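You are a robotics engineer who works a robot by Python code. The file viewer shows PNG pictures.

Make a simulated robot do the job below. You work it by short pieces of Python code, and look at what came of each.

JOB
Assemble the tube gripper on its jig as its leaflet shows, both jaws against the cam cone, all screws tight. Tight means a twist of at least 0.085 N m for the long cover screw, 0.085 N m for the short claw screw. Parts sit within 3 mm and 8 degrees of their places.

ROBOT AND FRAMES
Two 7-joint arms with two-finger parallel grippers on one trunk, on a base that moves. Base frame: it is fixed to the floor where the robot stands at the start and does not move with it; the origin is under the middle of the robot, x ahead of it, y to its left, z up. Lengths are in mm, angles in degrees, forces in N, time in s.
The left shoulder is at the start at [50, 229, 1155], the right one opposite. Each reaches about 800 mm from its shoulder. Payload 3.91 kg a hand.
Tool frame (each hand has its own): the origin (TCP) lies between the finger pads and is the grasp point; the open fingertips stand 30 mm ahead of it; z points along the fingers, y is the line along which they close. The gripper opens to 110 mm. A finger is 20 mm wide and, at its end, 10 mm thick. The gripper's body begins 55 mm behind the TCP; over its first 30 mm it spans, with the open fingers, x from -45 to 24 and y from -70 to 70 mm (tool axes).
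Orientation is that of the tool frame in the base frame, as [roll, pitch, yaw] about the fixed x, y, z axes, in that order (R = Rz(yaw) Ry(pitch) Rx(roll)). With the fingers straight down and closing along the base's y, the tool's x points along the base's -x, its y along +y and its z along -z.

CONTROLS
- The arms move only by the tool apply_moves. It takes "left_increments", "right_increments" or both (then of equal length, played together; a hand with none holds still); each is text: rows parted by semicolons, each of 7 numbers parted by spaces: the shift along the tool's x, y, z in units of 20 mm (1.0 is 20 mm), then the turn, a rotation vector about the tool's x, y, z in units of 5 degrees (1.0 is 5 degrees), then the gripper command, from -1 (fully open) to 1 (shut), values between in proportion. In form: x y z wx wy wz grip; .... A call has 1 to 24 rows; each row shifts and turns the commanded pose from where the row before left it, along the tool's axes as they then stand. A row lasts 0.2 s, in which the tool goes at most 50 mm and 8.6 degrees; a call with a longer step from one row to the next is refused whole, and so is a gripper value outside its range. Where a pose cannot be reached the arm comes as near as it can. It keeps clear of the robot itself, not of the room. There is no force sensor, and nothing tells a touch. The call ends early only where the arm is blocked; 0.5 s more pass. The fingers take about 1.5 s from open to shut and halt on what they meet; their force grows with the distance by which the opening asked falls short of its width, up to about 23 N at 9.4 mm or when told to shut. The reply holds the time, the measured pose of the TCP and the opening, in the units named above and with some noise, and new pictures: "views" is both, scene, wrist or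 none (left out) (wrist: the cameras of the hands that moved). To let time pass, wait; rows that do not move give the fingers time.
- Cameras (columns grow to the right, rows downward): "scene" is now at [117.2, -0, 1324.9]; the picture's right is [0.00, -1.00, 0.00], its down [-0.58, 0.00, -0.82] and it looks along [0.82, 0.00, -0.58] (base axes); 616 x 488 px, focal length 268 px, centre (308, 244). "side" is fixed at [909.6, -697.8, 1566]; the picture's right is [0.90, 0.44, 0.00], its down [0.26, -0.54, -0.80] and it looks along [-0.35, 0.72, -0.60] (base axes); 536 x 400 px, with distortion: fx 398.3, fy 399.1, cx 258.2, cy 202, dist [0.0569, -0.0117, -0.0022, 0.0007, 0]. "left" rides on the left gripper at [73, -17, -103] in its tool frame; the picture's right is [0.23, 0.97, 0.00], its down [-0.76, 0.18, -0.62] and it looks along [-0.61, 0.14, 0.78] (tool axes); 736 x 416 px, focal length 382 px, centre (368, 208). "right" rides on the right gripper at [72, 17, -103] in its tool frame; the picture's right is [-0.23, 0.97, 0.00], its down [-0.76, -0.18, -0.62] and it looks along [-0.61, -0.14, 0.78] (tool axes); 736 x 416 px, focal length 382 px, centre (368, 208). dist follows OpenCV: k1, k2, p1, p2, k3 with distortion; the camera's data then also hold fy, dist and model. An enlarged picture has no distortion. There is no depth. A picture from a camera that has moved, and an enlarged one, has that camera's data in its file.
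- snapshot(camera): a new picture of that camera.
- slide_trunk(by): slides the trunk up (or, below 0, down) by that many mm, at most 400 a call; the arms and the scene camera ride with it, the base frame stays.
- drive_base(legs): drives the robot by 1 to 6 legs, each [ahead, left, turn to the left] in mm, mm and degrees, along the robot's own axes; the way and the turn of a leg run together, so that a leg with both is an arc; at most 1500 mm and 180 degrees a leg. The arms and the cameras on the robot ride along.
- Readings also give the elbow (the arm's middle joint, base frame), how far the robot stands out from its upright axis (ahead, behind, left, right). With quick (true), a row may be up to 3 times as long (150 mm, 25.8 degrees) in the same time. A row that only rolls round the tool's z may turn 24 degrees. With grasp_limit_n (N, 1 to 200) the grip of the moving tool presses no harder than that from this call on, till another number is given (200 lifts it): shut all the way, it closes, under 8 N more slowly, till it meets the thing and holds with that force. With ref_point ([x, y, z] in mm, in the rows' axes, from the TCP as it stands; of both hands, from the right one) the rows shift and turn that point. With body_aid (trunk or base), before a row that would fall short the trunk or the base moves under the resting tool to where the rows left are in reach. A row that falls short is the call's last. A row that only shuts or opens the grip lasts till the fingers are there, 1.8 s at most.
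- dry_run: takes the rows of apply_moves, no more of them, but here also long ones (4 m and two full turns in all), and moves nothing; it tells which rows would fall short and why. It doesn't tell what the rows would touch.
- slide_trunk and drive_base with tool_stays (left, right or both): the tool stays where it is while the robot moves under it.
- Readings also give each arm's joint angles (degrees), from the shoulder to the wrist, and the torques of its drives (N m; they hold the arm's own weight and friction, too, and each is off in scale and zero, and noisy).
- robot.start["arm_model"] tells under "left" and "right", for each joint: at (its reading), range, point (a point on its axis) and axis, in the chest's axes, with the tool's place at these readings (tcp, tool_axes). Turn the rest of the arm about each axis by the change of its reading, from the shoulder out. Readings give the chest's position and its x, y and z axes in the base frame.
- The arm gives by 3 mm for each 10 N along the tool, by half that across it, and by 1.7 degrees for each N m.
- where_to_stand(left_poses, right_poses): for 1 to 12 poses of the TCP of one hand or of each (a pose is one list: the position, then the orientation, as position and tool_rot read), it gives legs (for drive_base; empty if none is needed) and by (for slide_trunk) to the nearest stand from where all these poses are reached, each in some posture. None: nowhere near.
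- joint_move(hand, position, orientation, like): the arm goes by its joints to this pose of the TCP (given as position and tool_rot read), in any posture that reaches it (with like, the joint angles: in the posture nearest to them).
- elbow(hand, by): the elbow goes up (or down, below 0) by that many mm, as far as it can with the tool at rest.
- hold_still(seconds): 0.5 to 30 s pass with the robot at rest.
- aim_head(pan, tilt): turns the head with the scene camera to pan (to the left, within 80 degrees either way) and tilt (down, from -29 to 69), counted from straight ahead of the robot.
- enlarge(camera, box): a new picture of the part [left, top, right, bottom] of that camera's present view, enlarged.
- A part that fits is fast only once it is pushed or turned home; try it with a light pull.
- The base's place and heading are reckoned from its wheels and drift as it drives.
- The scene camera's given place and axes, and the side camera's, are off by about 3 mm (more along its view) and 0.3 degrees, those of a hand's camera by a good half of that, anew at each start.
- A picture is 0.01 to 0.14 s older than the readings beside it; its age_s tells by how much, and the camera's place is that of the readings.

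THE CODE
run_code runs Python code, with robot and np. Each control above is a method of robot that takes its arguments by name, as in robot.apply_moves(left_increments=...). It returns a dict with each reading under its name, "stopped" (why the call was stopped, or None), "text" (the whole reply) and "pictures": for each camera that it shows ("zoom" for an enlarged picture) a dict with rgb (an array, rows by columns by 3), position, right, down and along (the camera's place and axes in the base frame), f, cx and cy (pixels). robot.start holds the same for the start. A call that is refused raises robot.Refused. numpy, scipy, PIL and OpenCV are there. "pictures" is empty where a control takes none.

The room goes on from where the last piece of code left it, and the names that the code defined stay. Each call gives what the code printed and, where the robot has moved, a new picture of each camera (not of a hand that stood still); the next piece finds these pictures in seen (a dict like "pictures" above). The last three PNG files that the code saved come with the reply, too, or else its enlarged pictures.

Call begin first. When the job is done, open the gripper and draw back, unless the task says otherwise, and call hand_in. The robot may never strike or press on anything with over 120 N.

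Request:
begin()

```text
The code runs in /workdir/runs/start0.
time_s: 0.0
left_position: [466.5, 240.7, 1282.6]
left_tool_rot: [179.9, 0.0, -179.9]
left_finger_gap: 109.8
left_joint angles: [151.5, -23.5, 136.9, 69.6, 36.3, 100.3, 152.9]
left_joint torques: [11.56, 2.04, -3.66, -5.2, 0.02, -0.04, -0.03]
left_elbow: [203.3, 116.9, 1404.5]
right_position: [402.4, -104.5, 1160.7]
right_tool_rot: [-180.0, 0.0, 179.9]
right_finger_gap: 110.2
right_joint angles: [105.8, 30.2, -73.2, 100.0, -71.0, 111.2, -104.4]
right_joint torques: [13.18, -0.45, 4.85, -1.51, -0.04, -0.01, 0.03]
right_elbow: [316.9, -368.3, 1235.5]
trunk travel left (down, up): [-375.0, 128.0]
robot x, y, heading: [-2.4, 1.8, -0.0]
stands out: [513.0, 295.0, 310.0, 434.0]
chest position: [0.3, -0.1, 1154.7]
chest axes: [[1.0, 0.0, 0.0], [0.0, 1.0, 0.0], [0.0, 0.0, 1.0]]
head pan, tilt: [0.0, 35.2]
at 0 s; pictures: scene, right, left, side
```

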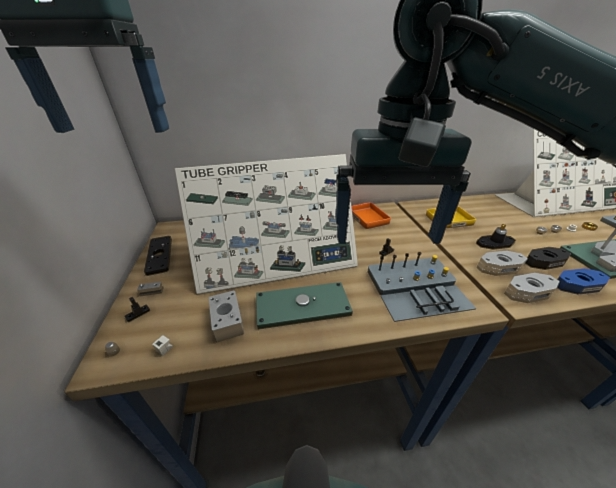

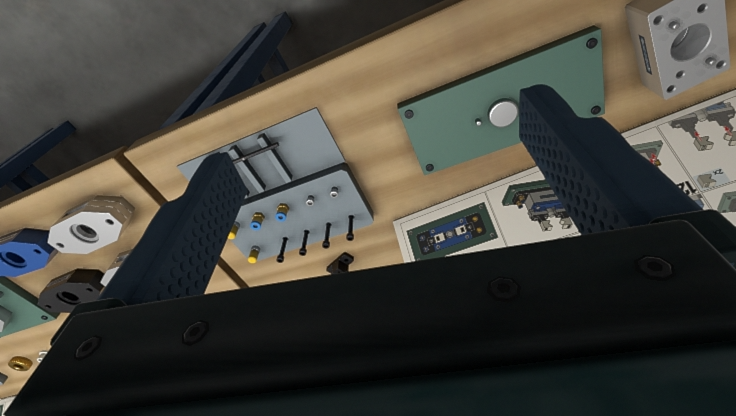

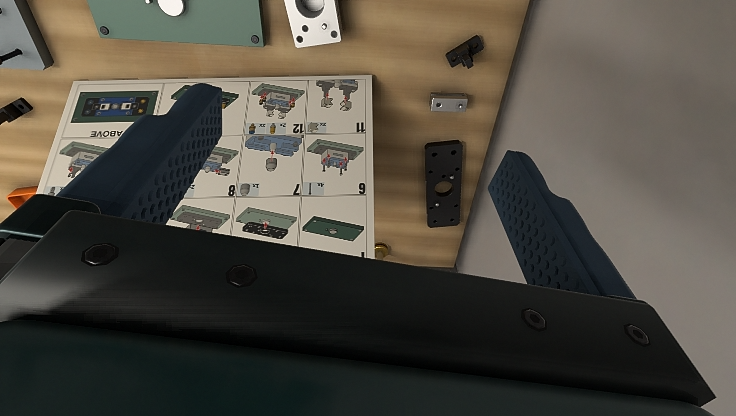

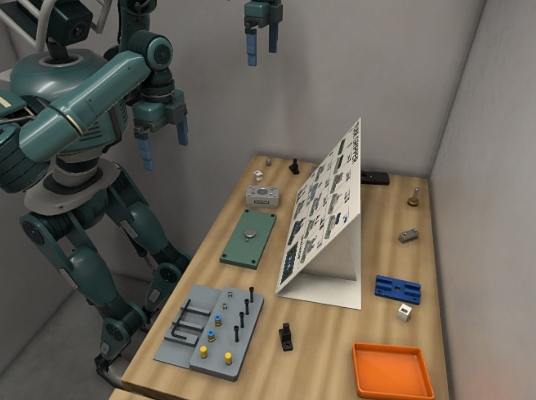

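```python
import time
print({k:v for k,v in robot.start.items() if k not in ('pictures','text')})
r=robot.enlarge(camera='scene', box=[170,150,270,230])
r=robot.enlarge(camera='scene', box=[260,145,360,225])
r=robot.enlarge(camera='scene', box=[180,215,280,295])
```

```text
{'stopped': None, 'time_s': 0.0, 'left_position': [466.5, 240.7, 1282.6], 'left_tool_rot': [179.9, 0.0, -179.9], 'left_finger_gap': 109.8, 'left_joint angles': [151.5, -23.5, 136.9, 69.6, 36.3, 100.3, 152.9], 'left_joint torques': [11.56, 2.04, -3.66, -5.2, 0.02, -0.04, -0.03], 'left_elbow': [203.3, 116.9, 1404.5], 'right_position': [402.4, -104.5, 1160.7], 'right_tool_rot': [-180.0, 0.0, 179.9], 'right_finger_gap': 110.2, 'right_joint angles': [105.8, 30.2, -73.2, 100.0, -71.0, 111.2, -104.4], 'right_joint torques': [13.18, -0.45, 4.85, -1.51, -0.04, -0.01, 0.03], 'right_elbow': [316.9, -368.3, 1235.5], 'trunk travel left (down, up)': [-375.0, 128.0], 'robot x, y, heading': [-2.4, 1.8, -0.0], 'stands out': [513.0, 295.0, 310.0, 434.0], 'chest position': [0.3, -0.1, 1154.7], 'chest axes': [[1.0, 0.0, 0.0], [0.0, 1.0, 0.0], [0.0, 0.0, 1.0]], 'head pan, tilt': [0.0, 35.2], 'arm_model': {'left': {'at': [151.49, -23.51, 136.91, 69.58, 36.26, 100.28, 152.9], 'range': [[-66.0, 170.0], [-23.0, 147.0], [-147.0, 147.0], [2.0, 144.0], [-164.0, 164.0], [-115.0, 115.0], [-172.0, 172.0]], 'point': [[50.0, 164.6, 0.0], [50.0, 229.0, 0.0], [90.7, 191.9, 74.9], [201.1, 117.9, 247.6], [288.0, 149.1, 280.7], [466.7, 240.4, 317.1], [466.7, 240.5, 262.1]], 'axis': [[0.0, -1.0, 0.0], [-0.8788, 0.0, 0.4773], [-0.4377, 0.3988, -0.8058], [-0.4613, 0.6697, 0.582], [-0.876, -0.448, -0.1788], [-0.4553, 0.8903, 0.0], [-0.0003, -0.0002, 1.0]], 'slides': [False, False, False, False, False, False, False], 'tcp': [466.8, 240.5, 127.1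], 'tool_axes': [[-1.0, 0.0002, -0.0003], [0.0002, 1.0, 0.0002], [0.0003, 0.0002, -1.0]]}, 'right': {'at': [105.78, 30.18, -73.18, 100.04, -71.0, 111.23, -104.38], 'range': [[-66.0, 170.0], [-23.0, 147.0], [-147.0, 147.0], [2.0, 144.0], [-164.0, 164.0], [-115.0, 115.0], [-172.0, 172.0]], 'point': [[50.0, -164.6, 0.0], [50.0, -229.0, 0.0], [127.4, -275.7, 21.9], [315.6, -368.3, 81.1], [355.7, -288.7, 121.9], [403.3, -104.6, 195.7], [403.3, -104.6, 140.7]], 'axis': [[0.0, -1.0, 0.0], [0.2719, 0.0, -0.9623], [0.8319, -0.5027, 0.2351], [-0.4003, -0.2502, 0.8816], [0.2334, 0.9024, 0.3621], [-0.9682, 0.2502, 0.0006], [-0.0006, 0.0002, -1.0]], 'slides': [False, False, False, False, False, False, False], 'tcp': [403.2, -104.5, 5.7], 'tool_axes': [[-1.0, 0.0019, 0.0006], [0.0019, 1.0, 0.0002], [-0.0006, 0.0002, -1.0]]}}}
at 0 s; pictures: 002_zoom.png, 003_zoom.png, 004_zoom.png
```

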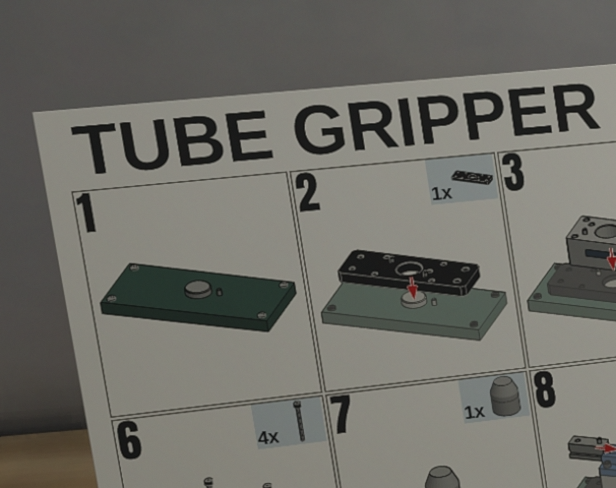

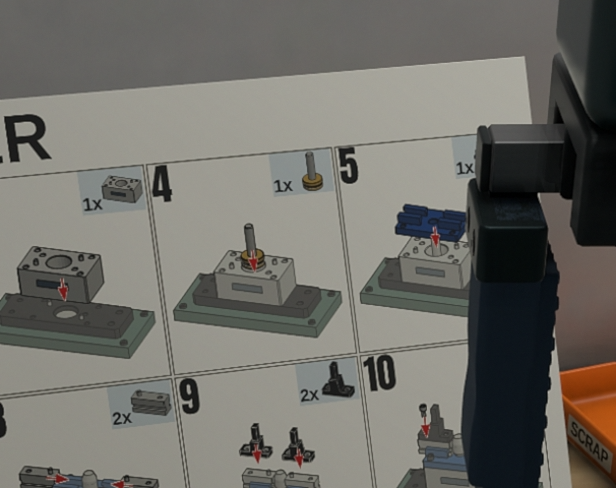

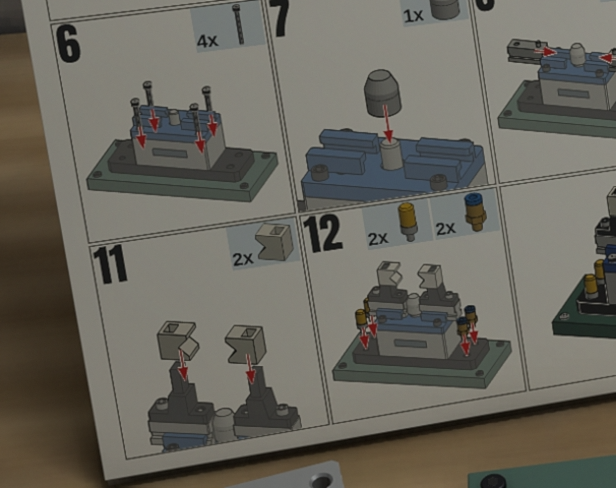

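```python
import cv2, json, pickle
from PIL import Image, ImageDraw
from scipy.spatial.transform import Rotation as Rot
np.set_printoptions(precision=2, suppress=True, linewidth=150)
S={}  # last readings
def upd(r):
    for k,v in r.items():
        if k not in ('pictures','text'): S[k]=v
    return r
upd(robot.start)
GR={'left':-1.0,'right':-1.0}
def R_of(rpy): return Rot.from_euler('xyz',rpy,degrees=True).as_matrix()
def rpy_of(R): return Rot.from_matrix(R).as_euler('xyz',degrees=True)
def pose(h): return np.array(S[h+'_position'],float), R_of(S[h+'_tool_rot'])
def Rz(a): return Rot.from_euler('z',a,degrees=True).as_matrix()
def Ry(a): return Rot.from_euler('y',a,degrees=True).as_matrix()
def Rx(a): return Rot.from_euler('x',a,degrees=True).as_matrix()
DOWN=np.diag([-1.,1,-1])
def g_of(gap): return float(np.clip(1-2*gap/110,-1,1))
def rows_between(p0,R0,p1,R1,g,step=40,astep=8,n=None):
    rv=Rot.from_matrix(R0.T@R1).as_rotvec()
    d=np.linalg.norm(p1-p0); a=np.degrees(np.linalg.norm(rv))
    if n is None: n=max(1,int(np.ceil(d/step)),int(np.ceil(a/astep)))
    rows=[];R=R0.copy()
    dR=Rot.from_rotvec(rv/n).as_matrix()
    for i in range(n):
        t=R.T@((p1-p0)/n)/20
        w=np.degrees(rv/n)/5
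        rows.append(list(t)+list(w)+[g]); R=R@dR
    return rows
def fmt(rows): return '; '.join(' '.join('%.5f'%v for v in r) for r in rows)
def st(h):
    print(h,'p',S[h+'_position'],'rot',S[h+'_tool_rot'],'gap',S[h+'_finger_gap'],'j',S[h+'_joint angles'],'t',S['time_s'],'stop',S.get('stopped'))
p,R=pose('right')
rows=rows_between(p,R,p+np.array([-30,-200,60]),R,-1)
r=upd(robot.apply_moves(right_increments=fmt(rows)))
print(r['text'])
r=robot.enlarge(camera='scene', box=[265,190,365,270])
r=robot.enlarge(camera='scene', box=[290,155,360,210])
r=robot.enlarge(camera='scene', box=[300,230,360,275])
```

```text
time_s: 1.7
left_position: [466.6, 240.7, 1282.8]
left_tool_rot: [179.9, 0.0, -179.9]
left_finger_gap: 109.8
left_joint angles: [151.5, -23.4, 136.9, 69.3, 36.2, 100.5, 153.0]
left_joint torques: [11.64, 2.07, -3.71, -4.86, -0.01, -0.1, -0.07]
left_elbow: [201.2, 122.7, 1400.5]
right_position: [370.9, -303.7, 1221.2]
right_tool_rot: [179.8, 0.0, 180.0]
right_finger_gap: 110.2
right_joint angles: [139.9, 59.2, -104.5, 101.2, -58.7, 112.8, -134.7]
right_joint torques: [8.49, -6.38, 4.62, -1.93, -0.15, 0.12, 0.09]
right_elbow: [165.9, -484.5, 1281.3]
right joints allow a turn about the tool's z of: [320.0, -40.0]
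trunk travel left (down, up): [-375.0, 128.0]
robot x, y, heading: [-2.4, 1.8, -0.0]
stands out: [513.0, 295.0, 310.0, 553.0]
chest position: [1.0, -0.7, 1154.2]
chest axes: [[1.0, 0.0, -0.0001], [0.0, 1.0, 0.0], [0.0001, 0.0, 1.0]]
head pan, tilt: [0.0, 35.2]
at 2 s; pictures: scene, right, side, 006_zoom.png, 007_zoom.png, 008_zoom.png
```

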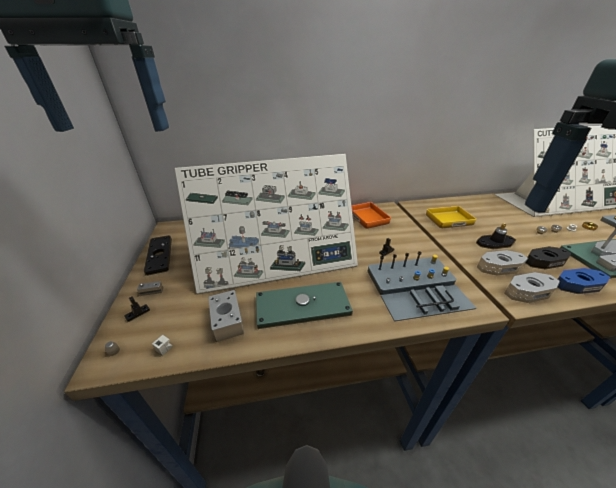

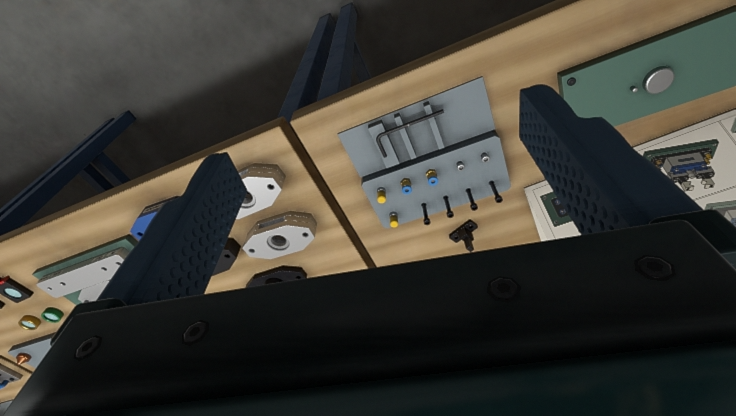

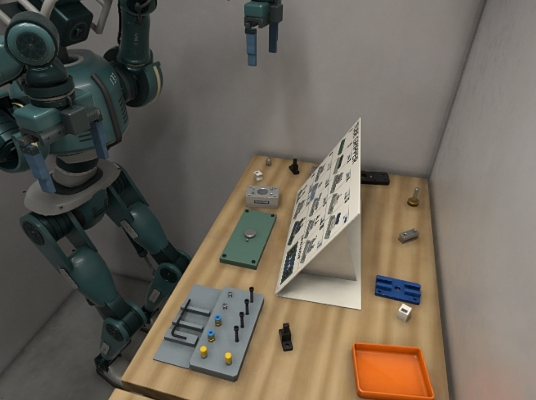

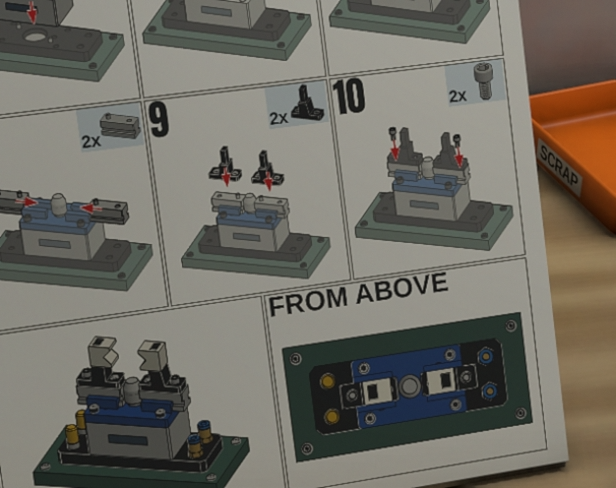

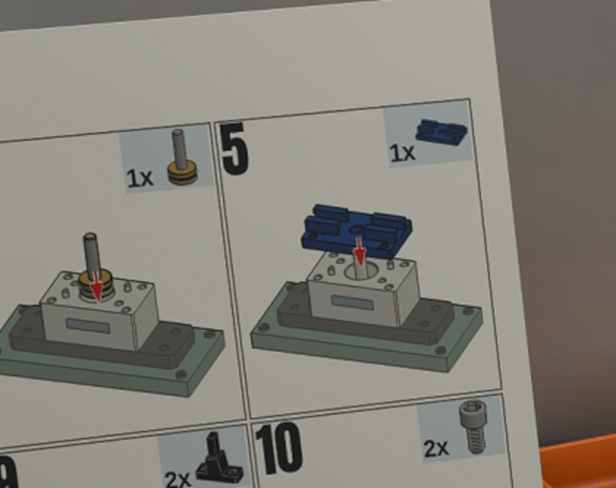

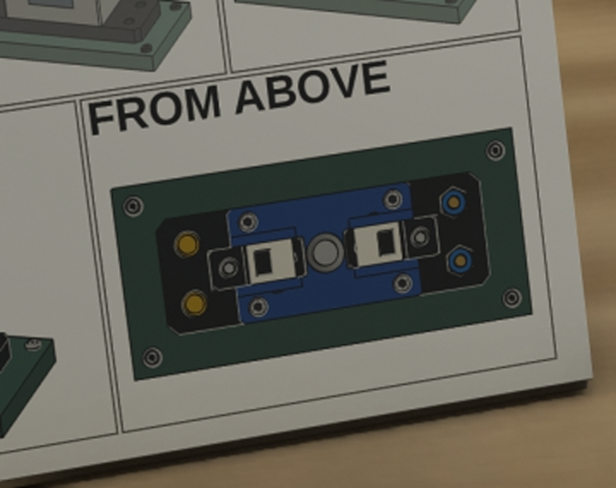

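```python
r=robot.enlarge(camera='side', box=[145,270,305,390])
r=robot.enlarge(camera='side', box=[335,160,455,330])
r=robot.enlarge(camera='side', box=[205,145,325,275])
print({k:v for k,v in r['pictures']['zoom'].items() if k!='rgb'}, r['pictures']['zoom']['rgb'].shape)
print({k:v for k,v in seen['side'].items() if k!='rgb'})
print({k:v for k,v in seen['right'].items() if k!='rgb'})
print(r['text'])
```

```text
{'position': array([ 909.6, -697.8, 1566. ]), 'right': array([0.9 , 0.44, 0.  ]), 'down': array([ 0.26, -0.54, -0.8 ]), 'along': array([-0.35,  0.72, -0.6 ]), 'f': 1216.2, 'cx': 247.2, 'cy': 173.3, 'age_s': 0.02} (396, 536, 3)
{'position': array([ 909.6, -697.8, 1566. ]), 'right': array([0.9 , 0.44, 0.  ]), 'down': array([ 0.26, -0.54, -0.8 ]), 'along': array([-0.35,  0.72, -0.6 ]), 'f': 398.3, 'cx': 258.2, 'cy': 202.0, 'fy': 399.1, 'dist': array([ 0.06, -0.01, -0.  ,  0.  ,  0.  ]), 'model': 'radial', 'age_s': 0.02}
{'position': array([ 298.8, -286.5, 1324.7]), 'right': array([0.23, 0.97, 0.  ]), 'down': array([ 0.76, -0.18,  0.62]), 'along': array([ 0.61, -0.14, -0.78]), 'f': 381.7, 'cx': 368.0, 'cy': 208.0, 'age_s': 0.018}
3.05 times; it has an f, cx and cy of its own
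at 2 s; pictures: 010_zoom.png, 011_zoom.png, 012_zoom.png
```

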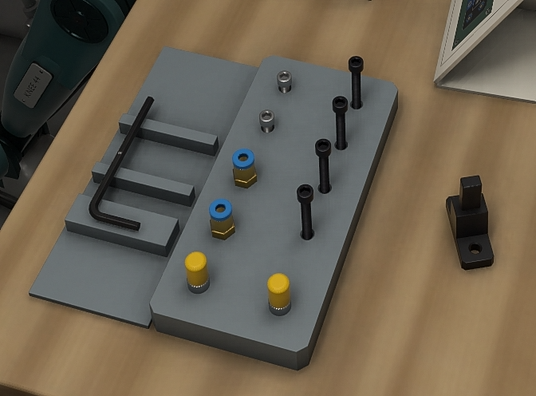

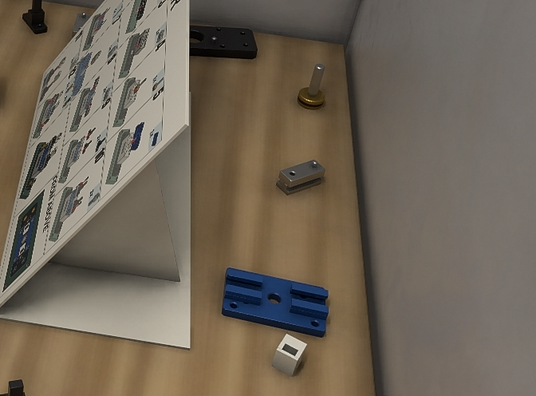

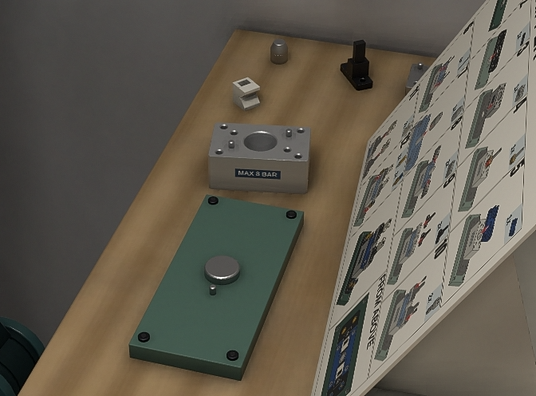

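```python
r=robot.enlarge(camera='scene', box=[90,230,250,360])
r=robot.enlarge(camera='scene', box=[360,230,480,325])
r=robot.enlarge(camera='scene', box=[250,265,360,345])
```

```text
at 2 s; pictures: 013_zoom.png, 014_zoom.png, 015_zoom.png
```

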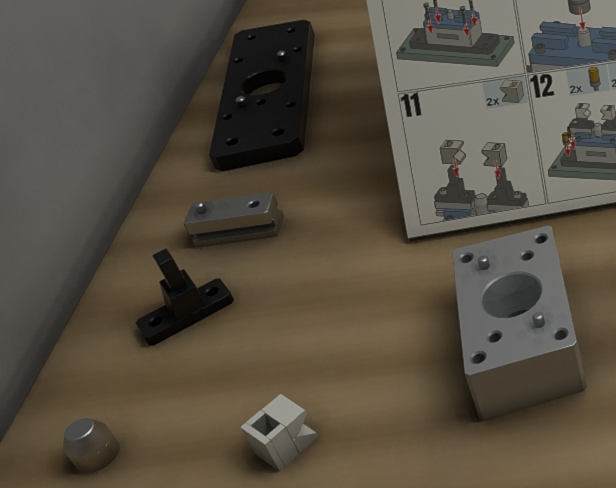

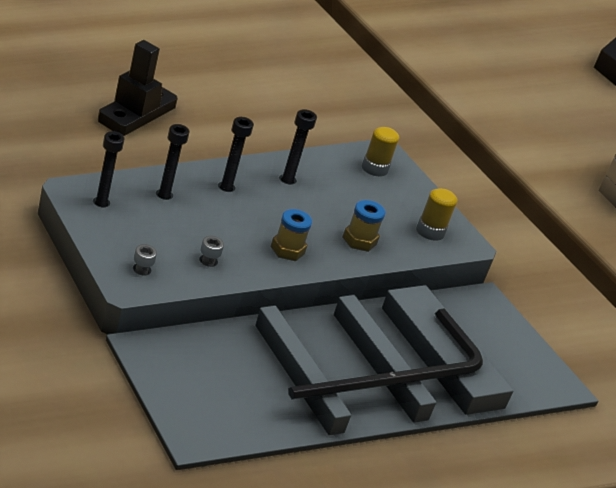

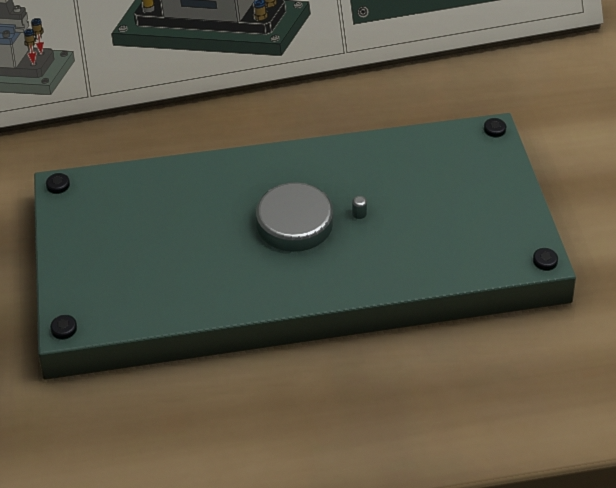

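```python
def camR(c):
    M=np.array([c['right'],c['down'],c['along']],float).T
    U,_,Vt=np.linalg.svd(M); return U@Vt
def ray(c,uv):
    u,v=uv
    if 'dist' in c and c.get('dist') is not None:
        K=np.array([[c['f'],0,c['cx']],[0,c.get('fy',c['f']),c['cy']],[0,0,1]])
        x,y=cv2.undistortPoints(np.array([[[u,v]]],float),K,np.array(c['dist'],float))[0,0]
    else: x=(u-c['cx'])/c['f']; y=(v-c['cy'])/c['f']
    d=camR(c)@np.array([x,y,1.]); return np.array(c['position'],float), d/np.linalg.norm(d)
def proj(c,P):
    P=np.atleast_2d(np.array(P,float))
    q=(P-np.array(c['position']))@camR(c)
    if 'dist' in c and c.get('dist') is not None:
        K=np.array([[c['f'],0,c['cx']],[0,c.get('fy',c['f']),c['cy']],[0,0,1]])
        return cv2.projectPoints(q,np.zeros(3),np.zeros(3),K,np.array(c['dist'],float))[0][:,0,:].squeeze()
    return np.stack([c['cx']+c['f']*q[:,0]/q[:,2], c['cy']+c['f']*q[:,1]/q[:,2]],1).squeeze()
def onz(c,uv,z):
    o,d=ray(c,uv); return o+d*(z-o[2])/d[2]
def tri(*obs):
    A=np.zeros((3,3));b=np.zeros(3);rs=[ray(c,uv) for c,uv in obs]
    for o,d in rs:
        M=np.eye(3)-np.outer(d,d);A+=M;b+=M@o
    P=np.linalg.solve(A,b)
    return P,[round(float(np.linalg.norm(np.cross(P-o,d))),2) for o,d in rs]
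for k in ('scene','side','right'):
    c=seen[k]; print(k,[list(map(float,c[x])) for x in ('position','right','down','along')])
c=robot.start['pictures']['left'];print([list(map(float,c[x])) for x in ('position','right','down','along')])
zs=robot.enlarge(camera='scene', box=[250,265,360,345])['pictures']['zoom']
zd=robot.enlarge(camera='side', box=[205,145,325,275])['pictures']['zoom']
for a,b in [((58,181),(291,213)),((495,126),(232,354)),((545,257),(143,336)),((63,325),(213,200)),((294,210),(222,267)),((359,201),(212,288)),((573,302),(130,357))]:
    print(tri((zs,a),(zd,b)))
```

```text
scene [[117.3, -0.0, 1323.7], [0.0, -1.0, 0.0], [-0.5761, 0.0, -0.8174], [0.8174, 0.0, -0.5761]]
side [[909.6, -697.8, 1566.0], [0.8988, 0.4383, 0.0], [0.2615, -0.5362, -0.8025], [-0.3518, 0.7214, -0.5966]]
right [[298.8, -286.5, 1324.7], [0.2301, 0.9731, 0.0037], [0.7611, -0.1824, 0.6226], [0.6066, -0.1403, -0.7826]]
[[393.3, 223.0, 1386.1], [-0.2274, 0.9738, -0.0003], [0.7617, 0.178, 0.6229], [0.6066, 0.1414, -0.7823]]
(array([561.17, 110.59, 867.68]), [1.08, 1.08])
(array([593.82, -75.26, 867.52]), [1.57, 1.57])
(array([519.52, -88.42, 867.46]), [1.91, 1.91])
(array([487.1 ,  97.79, 866.79]), [1.4, 1.4])
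(array([540.67,  11.39, 871.82]), [1.47, 1.47])
(array([545.35, -15.47, 871.49]), [2.09, 2.09])
(array([512.23, -99.74, 849.96]), [1.37, 1.37])
at 2 s; pictures: 016_zoom.png, 017_zoom.png
```

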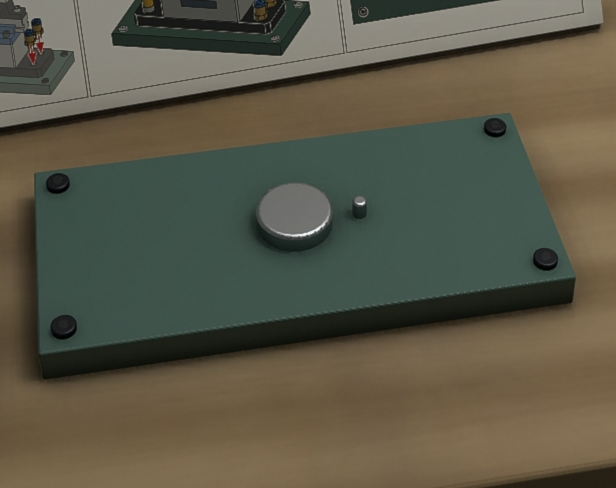

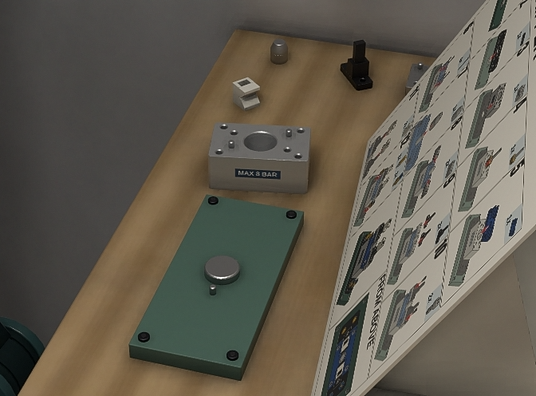

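```python
sc=seen['scene'];sd=seen['side']
print('leaf TR',tri((sc,(346,154)),(sd,(361,211))))
print('leaf TL',tri((sc,(175,168)),(sd,(360,118))))
print('leaf BR',tri((sc,(358,266)),(sd,(277,293))))
print('leaf BL',onz(sc,(195,293),852))
print('leaf back R',onz(sd,(361,308),850))
for n,uv,z in [('plate',(158,254),860),('jaw1',(150,287),865),('claw1',(137,311),855),('cone',(111,349),860),('pad1',(162,345),860),('body',(224,308),890),('claw2',(387,251),855),('key',(435,305),865),('tableFL',(66,394),850),('tableFR',(507,323),850),('tableBL',(158,222),850),('tableBR',(396,203),850)]:
    print(n,onz(sc,uv,z))
for n,uv,z in [('piston',(413,202),858),('jaw2',(408,235),865),('cover',(398,288),860),('pad2',(404,312),860),('tray',(392,370),860),('tblBL',(429,178),850),('tblBR',(449,398),850)]:
    print(n,onz(sd,uv,z))
```

```text
leaf TR (array([ 824.92,  -97.92, 1114.69]), [2.22, 2.22])
leaf TL (array([ 720.37,  305.1 , 1111.35]), [0.9, 0.9])
leaf BR (array([ 680.68, -134.68,  855.03]), [2.28, 2.28])
leaf BL [580.05 274.37 852.  ]
leaf back R [863.25 -84.97 850.  ]
plate [725.66 428.31 860.  ]
jaw1 [587.33 382.72 865.  ]
claw1 [521.48 383.51 855.  ]
cone [423.14 380.55 860.  ]
pad1 [431.88 285.93 860.  ]
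body [499.37 176.39 890.  ]
claw2 [ 746.71 -231.51  855.  ]
key [ 530.13 -285.45  865.  ]
tableFL [343.86 414.1  850.  ]
tableFR [ 492.51 -430.85  850.  ]
tableBL [922.19 521.55 850.  ]
tableBR [1068.71 -345.35  850.  ]
piston [903.11 357.98 858.  ]
jaw2 [914.85 191.51 865.  ]
cover [925.07  -0.29 860.  ]
pad2 [948.66 -62.99 860.  ]
tray [ 951.06 -209.44  860.  ]
tblBL [927.78 526.37 850.  ]
tblBR [1051.8  -210.94  850.  ]
at 2 s; pictures: none, as the robot has not moved
```

```python
for n,P in [('piston',[903,358,885]),('jaw2',[915,191,885]),('cover',[925,0,885]),('pad2',[948,-63,885]),('plate',[725,428,885])]:
    for h in ('left','right'):
        for pitch in (0,20,40):
            R=Rz(10)@Ry(-pitch)@DOWN
            try:
                r=robot.where_to_stand(**{h+'_poses':[list(map(float,P))+list(map(float,rpy_of(R)))]})
                print(n,h,pitch,R[:,2],r['text'][:150].replace('\n',' | '))
            except Exception as e: print(e)
r=upd(robot.aim_head(pan=0,tilt=69))
Image.fromarray(r['pictures']['scene']['rgb']).save('a.png')
r=robot.enlarge(camera='side', box=[0,130,270,400])
Image.fromarray(r['pictures']['zoom']['rgb']).save('b.png')
```

```text
piston left 0 [ 0.  0. -1.] legs: [[225.0, 75.0, 0.0], [0.0, 0.0, -60.0]] | by: -200.0
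piston left 20 [ 0.34  0.06 -0.94] legs: [[225.0, 75.0, 0.0], [0.0, 0.0, -15.0]] | by: -100.0
piston left 40 [ 0.63  0.11 -0.77] legs: [[225.0, 0.0, 0.0], [0.0, 0.0, -15.0]] | by: 0.0
piston right 0 [ 0.  0. -1.] legs: [[525.0, 900.0, 0.0]] | by: 0.0
piston right 20 [ 0.34  0.06 -0.94] legs: [[225.0, 75.0, 0.0], [0.0, 0.0, 90.0]] | by: -200.0
piston right 40 [ 0.63  0.11 -0.77] legs: [[150.0, 75.0, 0.0], [0.0, 0.0, 90.0]] | by: 0.0
jaw2 left 0 [ 0.  0. -1.] legs: [[225.0, 75.0, 0.0], [0.0, 0.0, -60.0]] | by: -200.0
jaw2 left 20 [ 0.34  0.06 -0.94] legs: [[225.0, -75.0, 0.0], [0.0, 0.0, -30.0]] | by: 0.0
jaw2 left 40 [ 0.63  0.11 -0.77] legs: [[225.0, 0.0, 0.0], [0.0, 0.0, -15.0]] | by: 0.0
jaw2 right 0 [ 0.  0. -1.] legs: [[225.0, 75.0, 0.0], [0.0, 0.0, 90.0]] | by: -200.0
jaw2 right 20 [ 0.34  0.06 -0.94] legs: [[225.0, 0.0, 0.0], [0.0, 0.0, 60.0]] | by: -200.0
jaw2 right 40 [ 0.63  0.11 -0.77] legs: [[225.0, 75.0, 0.0], [0.0, 0.0, 30.0]] | by: -100.0
cover left 0 [ 0.  0. -1.] legs: [[225.0, -75.0, 0.0], [0.0, 0.0, -60.0]] | by: 0.0
cover left 20 [ 0.34  0.06 -0.94] legs: [[225.0, -150.0, 0.0], [0.0, 0.0, -30.0]] | by: 0.0
cover left 40 [ 0.63  0.11 -0.77] legs: [[225.0, -225.0, 0.0], [0.0, 0.0, -15.0]] | by: 0.0
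cover right 0 [ 0.  0. -1.] legs: [[225.0, 0.0, 0.0], [0.0, 0.0, 60.0]] | by: -200.0
cover right 20 [ 0.34  0.06 -0.94] legs: [[225.0, 75.0, 0.0], [0.0, 0.0, 30.0]] | by: -100.0
cover right 40 [ 0.63  0.11 -0.77] legs: [[225.0, 75.0, 0.0], [0.0, 0.0, 15.0]] | by: -100.0
pad2 left 0 [ 0.  0. -1.] legs: [[225.0, -75.0, 0.0], [0.0, 0.0, -60.0]] | by: -100.0
pad2 left 20 [ 0.34  0.06 -0.94] legs: [[225.0, -75.0, 0.0], [0.0, 0.0, -60.0]] | by: 0.0
pad2 left 40 [ 0.63  0.11 -0.77] legs: [[225.0, -150.0, 0.0], [0.0, 0.0, -30.0]] | by: 0.0
pad2 right 0 [ 0.  0. -1.] legs: [[225.0, -75.0, 0.0], [0.0, 0.0, 90.0]] | by: -100.0
pad2 right 20 [ 0.34  0.06 -0.94] legs: [[225.0, 75.0, 0.0], [0.0, 0.0, 30.0]] | by: -100.0
pad2 right 40 [ 0.63  0.11 -0.77] legs: [[225.0, 0.0, 0.0], [0.0, 0.0, 30.0]] | by: 0.0
plate left 0 [ 0.  0. -1.] legs: [[225.0, 75.0, 0.0]] | by: 0.0
plate left 20 [ 0.34  0.06 -0.94] legs: [[150.0, 75.0, 0.0]] | by: 0.0
plate left 40 [ 0.63  0.11 -0.77] legs: [[150.0, 0.0, 0.0]] | by: 0.0
plate right 0 [ 0.  0. -1.] legs: [[150.0, 75.0, 0.0], [0.0, 0.0, 90.0]] | by: 0.0
plate right 20 [ 0.34  0.06 -0.94] legs: [[150.0, 75.0, 0.0], [0.0, 0.0, 60.0]] | by: -100.0
plate right 40 [ 0.63  0.11 -0.77] legs: [[150.0, 75.0, 0.0], [0.0, 0.0, 60.0]] | by: 0.0
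at 3 s; pictures: scene, side, a.png, b.png
```

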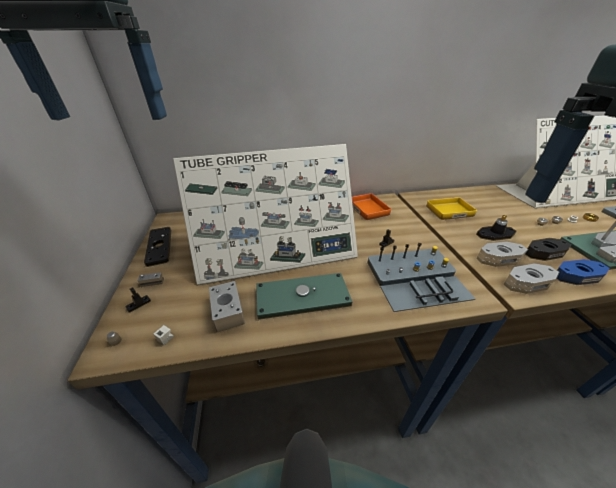

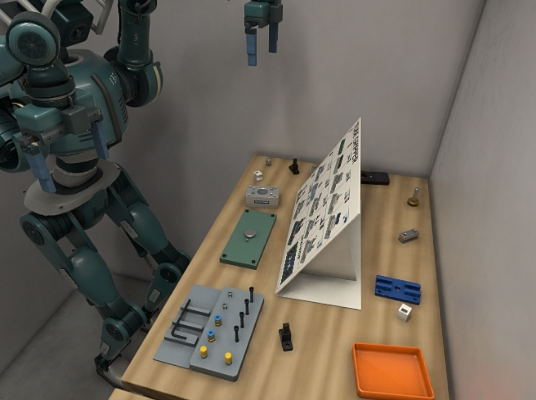

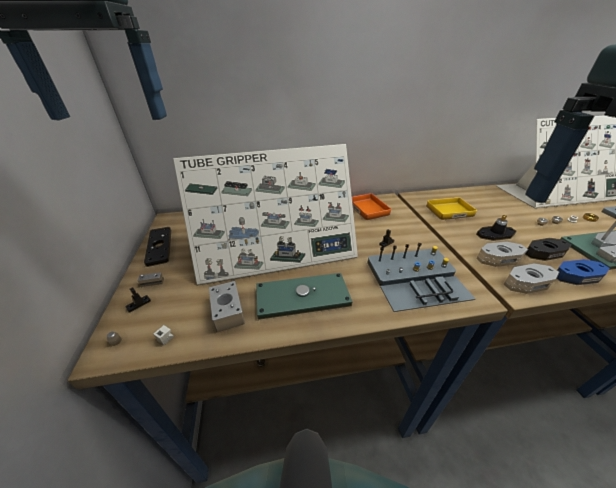

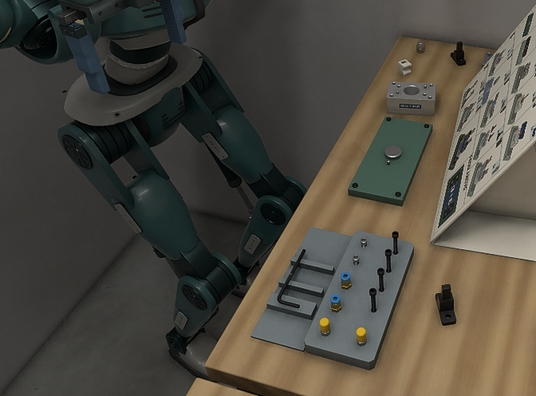

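```python
print({k:v for k,v in S.items() if k!='arm_model'})
print(seen['scene']['along'])
r=upd(robot.aim_head(pan=0,tilt=60));print(r['text'])
```

```text
{'stopped': None, 'time_s': 2.7, 'left_position': [466.5, 240.7, 1282.7], 'left_tool_rot': [179.9, 0.0, -179.9], 'left_finger_gap': 109.8, 'left_joint angles': [151.5, -23.4, 136.9, 69.3, 36.2, 100.5, 153.0], 'left_joint torques': [11.43, 1.93, -3.52, -5.19, 0.0, -0.01, -0.04], 'left_elbow': [201.2, 122.7, 1400.5], 'right_position': [370.5, -302.6, 1222.1], 'right_tool_rot': [-180.0, 0.0, 179.9], 'right_finger_gap': 110.2, 'right_joint angles': [139.8, 59.1, -104.5, 101.2, -58.8, 112.8, -134.6], 'right_joint torques': [9.09, -6.09, 4.47, -2.36, -0.04, 0.0, 0.0], 'right_elbow': [165.9, -484.5, 1281.3], 'trunk travel left (down, up)': [-375.0, 128.0], 'robot x, y, heading': [-2.4, 1.8, -0.0], 'stands out': [513.0, 295.0, 310.0, 552.0], 'chest position': [0.9, -0.7, 1154.3], 'chest axes': [[1.0, 0.0, 0.0], [0.0, 1.0, 0.0], [0.0, 0.0, 1.0]], 'head pan, tilt': [0.0, 36.8], "right joints allow a turn about the tool's z of": [320.0, -40.0], 'cut short': 'leg 1'}
[ 0.8  0.  -0.6]
time_s: 3.7
left_position: [466.5, 240.7, 1282.7]
left_tool_rot: [179.9, 0.0, -179.9]
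left_finger_gap: 109.8
left_joint angles: [151.5, -23.4, 136.9, 69.3, 36.2, 100.5, 153.0]
left_joint torques: [11.57, 2.09, -3.83, -5.1, -0.04, -0.04, -0.03]
left_elbow: [201.2, 122.7, 1400.5]
right_position: [370.5, -302.6, 1222.1]
right_tool_rot: [-180.0, 0.0, 179.9]
right_finger_gap: 110.2
right_joint angles: [139.8, 59.1, -104.5, 101.2, -58.8, 112.8, -134.6]
right_joint torques: [9.33, -5.44, 4.45, -2.48, -0.04, 0.02, 0.0]
right_elbow: [165.9, -484.5, 1281.3]
trunk travel left (down, up): [-375.0, 128.0]
robot x, y, heading: [-2.4, 1.8, -0.0]
stands out: [513.0, 295.0, 310.0, 552.0]
chest position: [0.9, -0.7, 1154.3]
chest axes: [[1.0, 0.0, 0.0], [0.0, 1.0, 0.0], [0.0, 0.0, 1.0]]
head pan, tilt: [0.0, 36.8]
cut short: leg 1
at 4 s; pictures: scene, side
```

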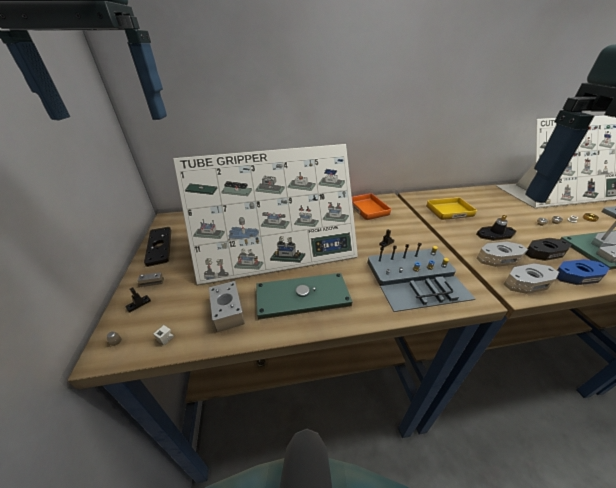

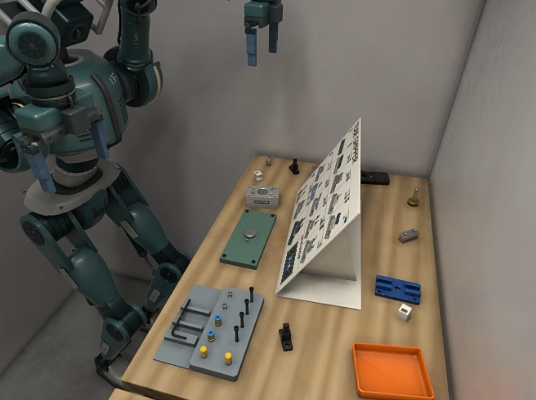

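```python
from scipy.optimize import least_squares
AM=robot.start['arm_model']
def fk(h,q,full=False):
    m=AM[h];T=np.eye(4);pts=[]
    for i in range(7):
        ax=np.array(m['axis'][i]);ax=ax/np.linalg.norm(ax);pt=np.array(m['point'][i])
        pts.append(T[:3,:3]@pt+T[:3,3])
        Ri=Rot.from_rotvec(ax*np.radians(q[i]-m['at'][i])).as_matrix()
        Ti=np.eye(4);Ti[:3,:3]=Ri;Ti[:3,3]=pt-Ri@pt
        T=T@Ti
    p=T[:3,:3]@np.array(m['tcp'])+T[:3,3];R=T[:3,:3]@np.array(m['tool_axes']).T
    return (p,R,np.array(pts)) if full else (p,R)
def chest(): return np.array(S['chest position']),np.array(S['chest axes']).T
def ik(h,p,R,q0,ch=None,w=0.02,qref=None,margin=3):
    cp,cR=ch if ch is not None else chest()
    pl=cR.T@(np.array(p)-cp);Rl=cR.T@R
    rg=np.array(AM[h]['range']);lo=rg[:,0]+margin;hi=rg[:,1]-margin
    qref=np.array(q0 if qref is None else qref,float)
    def f(q):
        a,b=fk(h,q)
        return np.r_[a-pl,np.degrees(Rot.from_matrix(Rl.T@b).as_rotvec())*3,w*(q-qref)]
    s=least_squares(f,np.clip(q0,lo+.01,hi-.01),bounds=(lo,hi),max_nfev=60)
    e=np.linalg.norm(s.fun[:6]);pts=fk(h,s.x,True)[2]@cR.T+cp
    return s.x,e,pts
for h in ('left','right'):
    p,R=fk(h,S[h+'_joint angles']);print(p+chest()[0],S[h+'_position'])
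rng=np.random.default_rng(0)
def sols(h,p,R,n=25,ch=None):
    rg=np.array(AM[h]['range']);out=[]
    for i in range(n):
        q0=rg[:,0]+(rg[:,1]-rg[:,0])*(0.15+0.7*rng.random(7))
        q,e,pts=ik(h,p,R,q0,ch,w=0.003)
        if e<1: out.append((q,pts[3],np.min(np.minimum(q-rg[:,0],rg[:,1]-q))))
    out.sort(key=lambda x:-x[2]);return out
t=time.time()
for q,e,m in sols('left',[400,300,1100],DOWN): print(q,e,round(m))
print(time.time()-t)
for q,e,m in sols('left',[540,11,900],DOWN): print(q,e,round(m))
```

```text
[ 467.66  239.81 1282.63] [466.5, 240.7, 1282.7]
[ 372.13 -304.13 1221.18] [370.5, -302.6, 1222.1]
[-33.13 122.62  44.95 110.33 117.56 -86.99  40.59] [ 160.57  481.76 1296.47] 24
[ 118.48   64.53  -98.79  110.34  107.42 -101.63   46.65] [ 185.21  499.66 1223.63] 13
[ 115.87   64.67  -95.62  110.34  106.72 -102.74   47.  ] [ 187.26  499.97 1218.2 ] 12
[-19.18 136.01  22.33 110.34 130.2  -73.29  31.3 ] [ 143.34  438.12 1363.84] 11
[ 104.64   64.58  -81.93  110.34  -76.2   107.55 -131.65] [ 196.23  499.77 1195.12] 7
[ -15.85  143.71   14.27  110.33  -42.15   67.3  -154.86] [ 138.52  407.8  1392.17] 3
[  95.33   63.58  -70.5   110.34  -78.73  111.76 -130.66] [ 204.41  497.51 1175.27] 3
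[  94.78   63.48  -69.85  110.34  101.09 -112.     49.39] [ 204.97  497.28 1174.05] 3
[  94.78   63.48  -69.85  110.34  101.09 -112.     49.39] [ 204.97  497.28 1174.05] 3
[  94.84   63.5   -69.89  110.34  -78.87  112.   -130.61] [ 204.88  497.33 1174.18] 3
[  94.78   63.48  -69.85  110.34  101.09 -112.     49.39] [ 204.97  497.28 1174.05] 3
[  94.78   63.48  -69.85  110.34  101.09 -112.     49.39] [ 204.97  497.28 1174.05] 3
[  94.84   63.5   -69.89  110.34  -78.87  112.   -130.61] [ 204.88  497.33 1174.18] 3
1.8928773403167725
[ 86.41   7.32 -96.86  63.8   90.01 -81.86  56.68] [ 360.11  248.14 1132.45] 30
[ 88.06   7.08 -99.79  63.8   92.7  -80.16  56.64] [ 360.64  246.99 1140.35] 30
[  88.64    6.98 -100.82   63.8    93.66  -79.55   56.6 ] [ 360.78  246.49 1143.15] 30
[  90.51    6.58 -104.14   63.81  -83.23   77.62 -123.57] [ 361.08  244.57 1152.13] 30
[ 78.93   7.36 -83.69  63.79  78.01 -89.47  55.87] [ 355.51  248.31 1096.92] 26
[ 75.81   6.87 -78.15  63.79  72.9  -92.61  55.06] [ 352.53  245.94 1082.24] 22
[ 75.3    6.75 -77.23  63.79  72.04 -93.12  54.9 ] [ 351.97  245.4  1079.83] 22
[ 74.05   6.45 -74.99  63.79  69.94 -94.37  54.47] [ 350.55  243.92 1074.01] 21
[ 73.03   6.16 -73.13  63.79  68.19 -95.39  54.07] [ 349.3   242.52 1069.23] 20
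[  66.62    3.47  -61.18   63.79   56.41 -101.72   50.71] [ 339.68  229.55 1039.9 ] 13
[  64.96    2.49  -57.94   63.78   53.05 -103.33   49.54] [ 336.62  224.85 1032.52] 12
[  62.86    1.07  -53.71   63.78   48.51 -105.36   47.83] [ 332.35  217.97 1023.31] 10
[  55.56   -6.15  -37.07   63.78   28.94 -112.     39.1 ] [313.   183.12 993.85] 3
at 4 s; pictures: none, as the robot has not moved
```

```python
JC=np.array([540.7,11.4,0]);JA=10.0
def toT(P): return (np.array(P,float)-JC)@Rz(JA)
def frT(P): return Rz(JA)@np.array(P,float)+JC
def gam(im,g=0.6): return (255*(im/255.)**g).astype(np.uint8)
sd=seen['side'];sc=seen['scene']
Image.fromarray(gam(sd['rgb'])).resize((1072,800),Image.LANCZOS).save('a.png')
Image.fromarray(gam(sc['rgb'])).resize((1232,976),Image.LANCZOS).save('b.png')
for uv in [(75,293),(0,345),(110,298)]: print(onz(sd,uv,0),toT(onz(sd,uv,0)))
```

```text
[-502.35  109.59    0.  ] [-1010.15   277.82     0.  ]
[-568.96 -242.11    0.  ] [-1136.83   -56.97     0.  ]
[-323.92  159.64    0.  ] [-825.75  296.13    0.  ]
at 4 s; pictures: a.png, b.png
```

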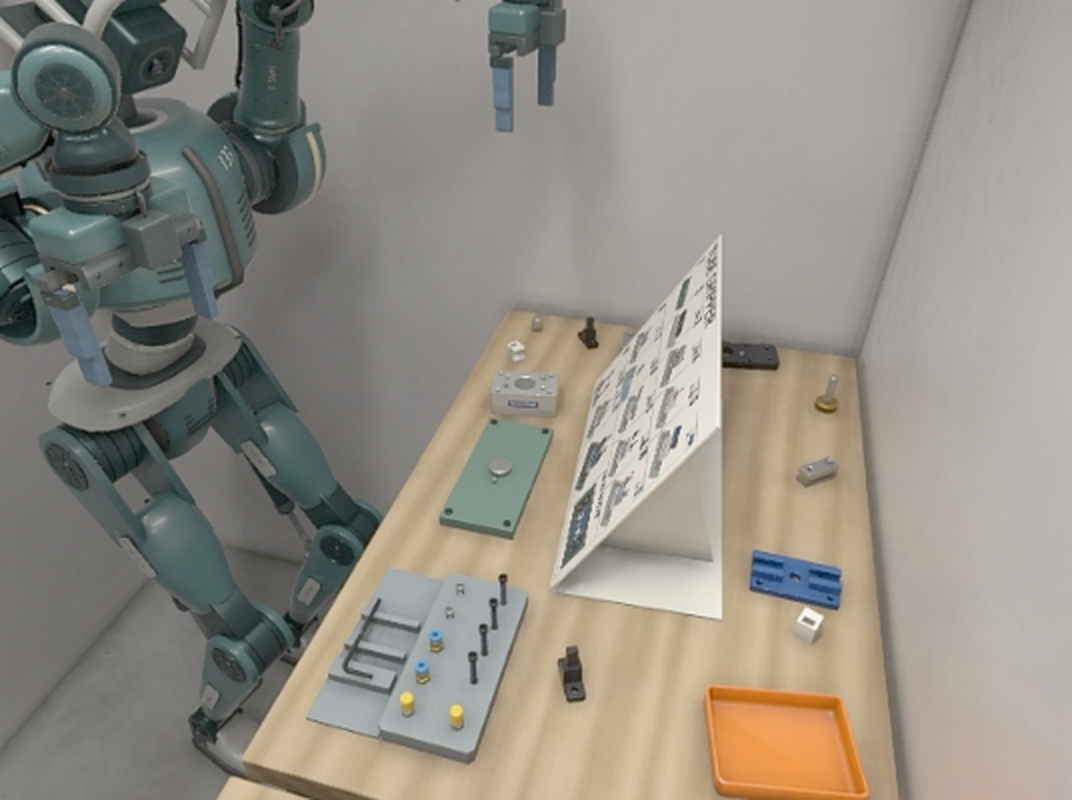

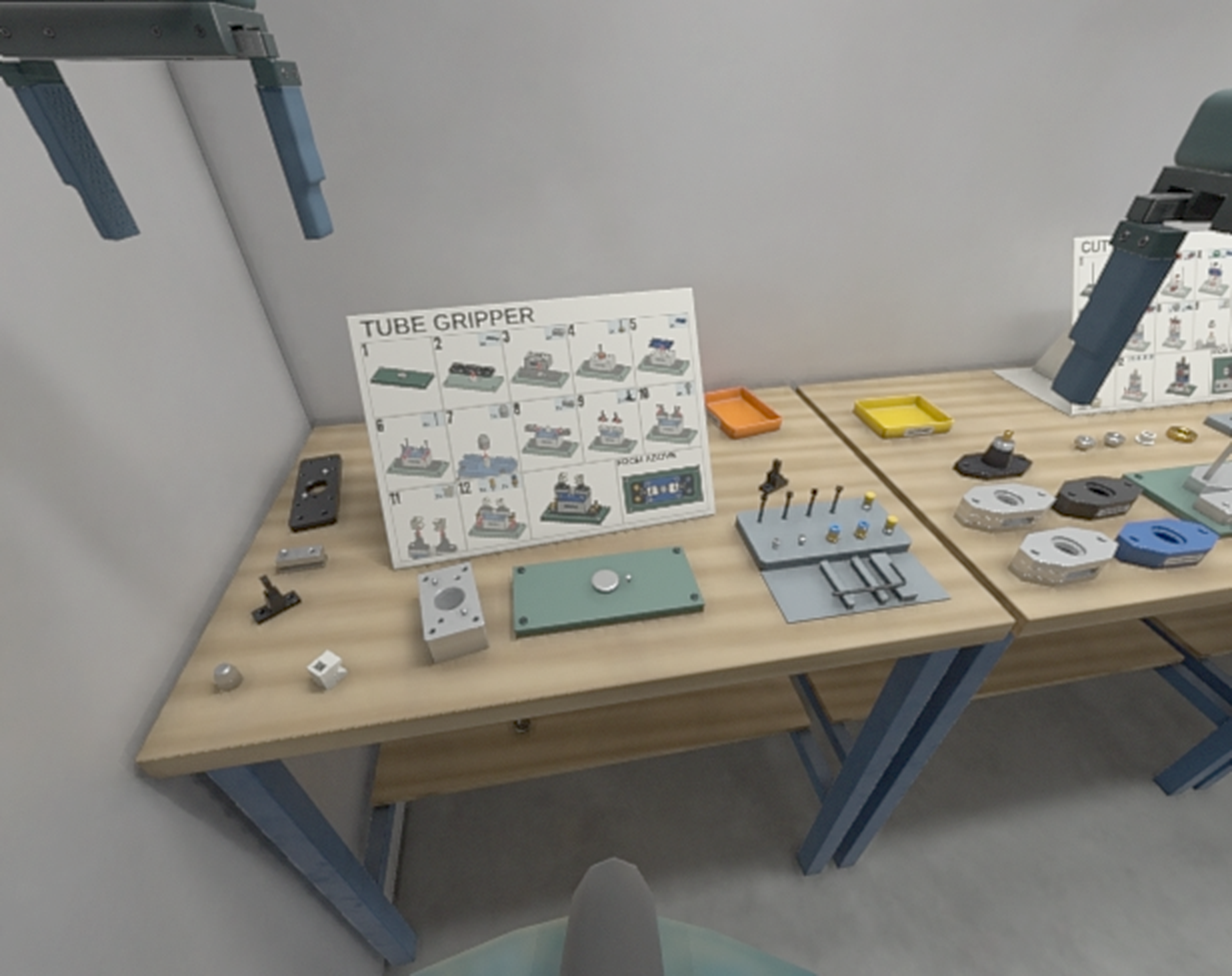

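```python
for uv in [(112,274),(145,280),(0,373),(77,290)]: print('side',onz(sd,uv,0),toT(onz(sd,uv,0)))
for uv in [(191,487),(198,430),(204,480),(407,436)]: print('scene',onz(sc,uv,0),toT(onz(sc,uv,0)))
print('corner',toT(tri((sc,(84,31)),(sd,(484,3)))[0]),toT(tri((sc,(156,212)),(sd,(429,178)))[0]))
def ony(c,uv,y):
    o,d=ray(c,uv); return o+d*(y-o[1])/d[1]
print('waist',ony(sd,(72,190),0),'skirt front',ony(sd,(107,193),0),'chest front',ony(sd,(122,135),0),'knee R',ony(sd,(120,332),-170),'kneeR front',ony(sd,(140,322),-130),'hip R',ony(sd,(33,230),-190),'thigh',ony(sd,(100,275),-130))
z=robot.enlarge(camera='scene', box=[240,345,282,378])
```

```text
side [-427.6   286.51    0.  ] [-905.82  439.07    0.  ]
side [-245.    327.76    0.  ] [-718.83  447.99    0.  ]
side [-451.15 -328.91    0.  ] [-1035.88  -162.9      0.  ]
side [-508.3   128.07    0.  ] [-1012.8    297.05     0.  ]
scene [371.39 435.46   0.  ] [-93.11 447.01   0.  ]
scene [554.96 469.77   0.  ] [ 93.64 448.93   0.  ]
scene [391.35 393.28   0.  ] [-80.77 402.01   0.  ]
scene [ 533.12 -416.33    0.  ] [ -81.74 -419.92    0.  ]
corner [ 470.68  445.96 1350.08] [471.17 441.51 850.7 ]
waist [-102.63    0.    817.58] skirt front [ 54.13   0.   854.82] chest front [ 171.27    0.   1077.58] knee R [ 144.66 -170.    429.91] kneeR front [ 202.07 -130.    467.  ] hip R [ -53.33 -190.    812.62] thigh [  81.49 -130.    631.96]
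at 4 s; pictures: 053_zoom.png
```

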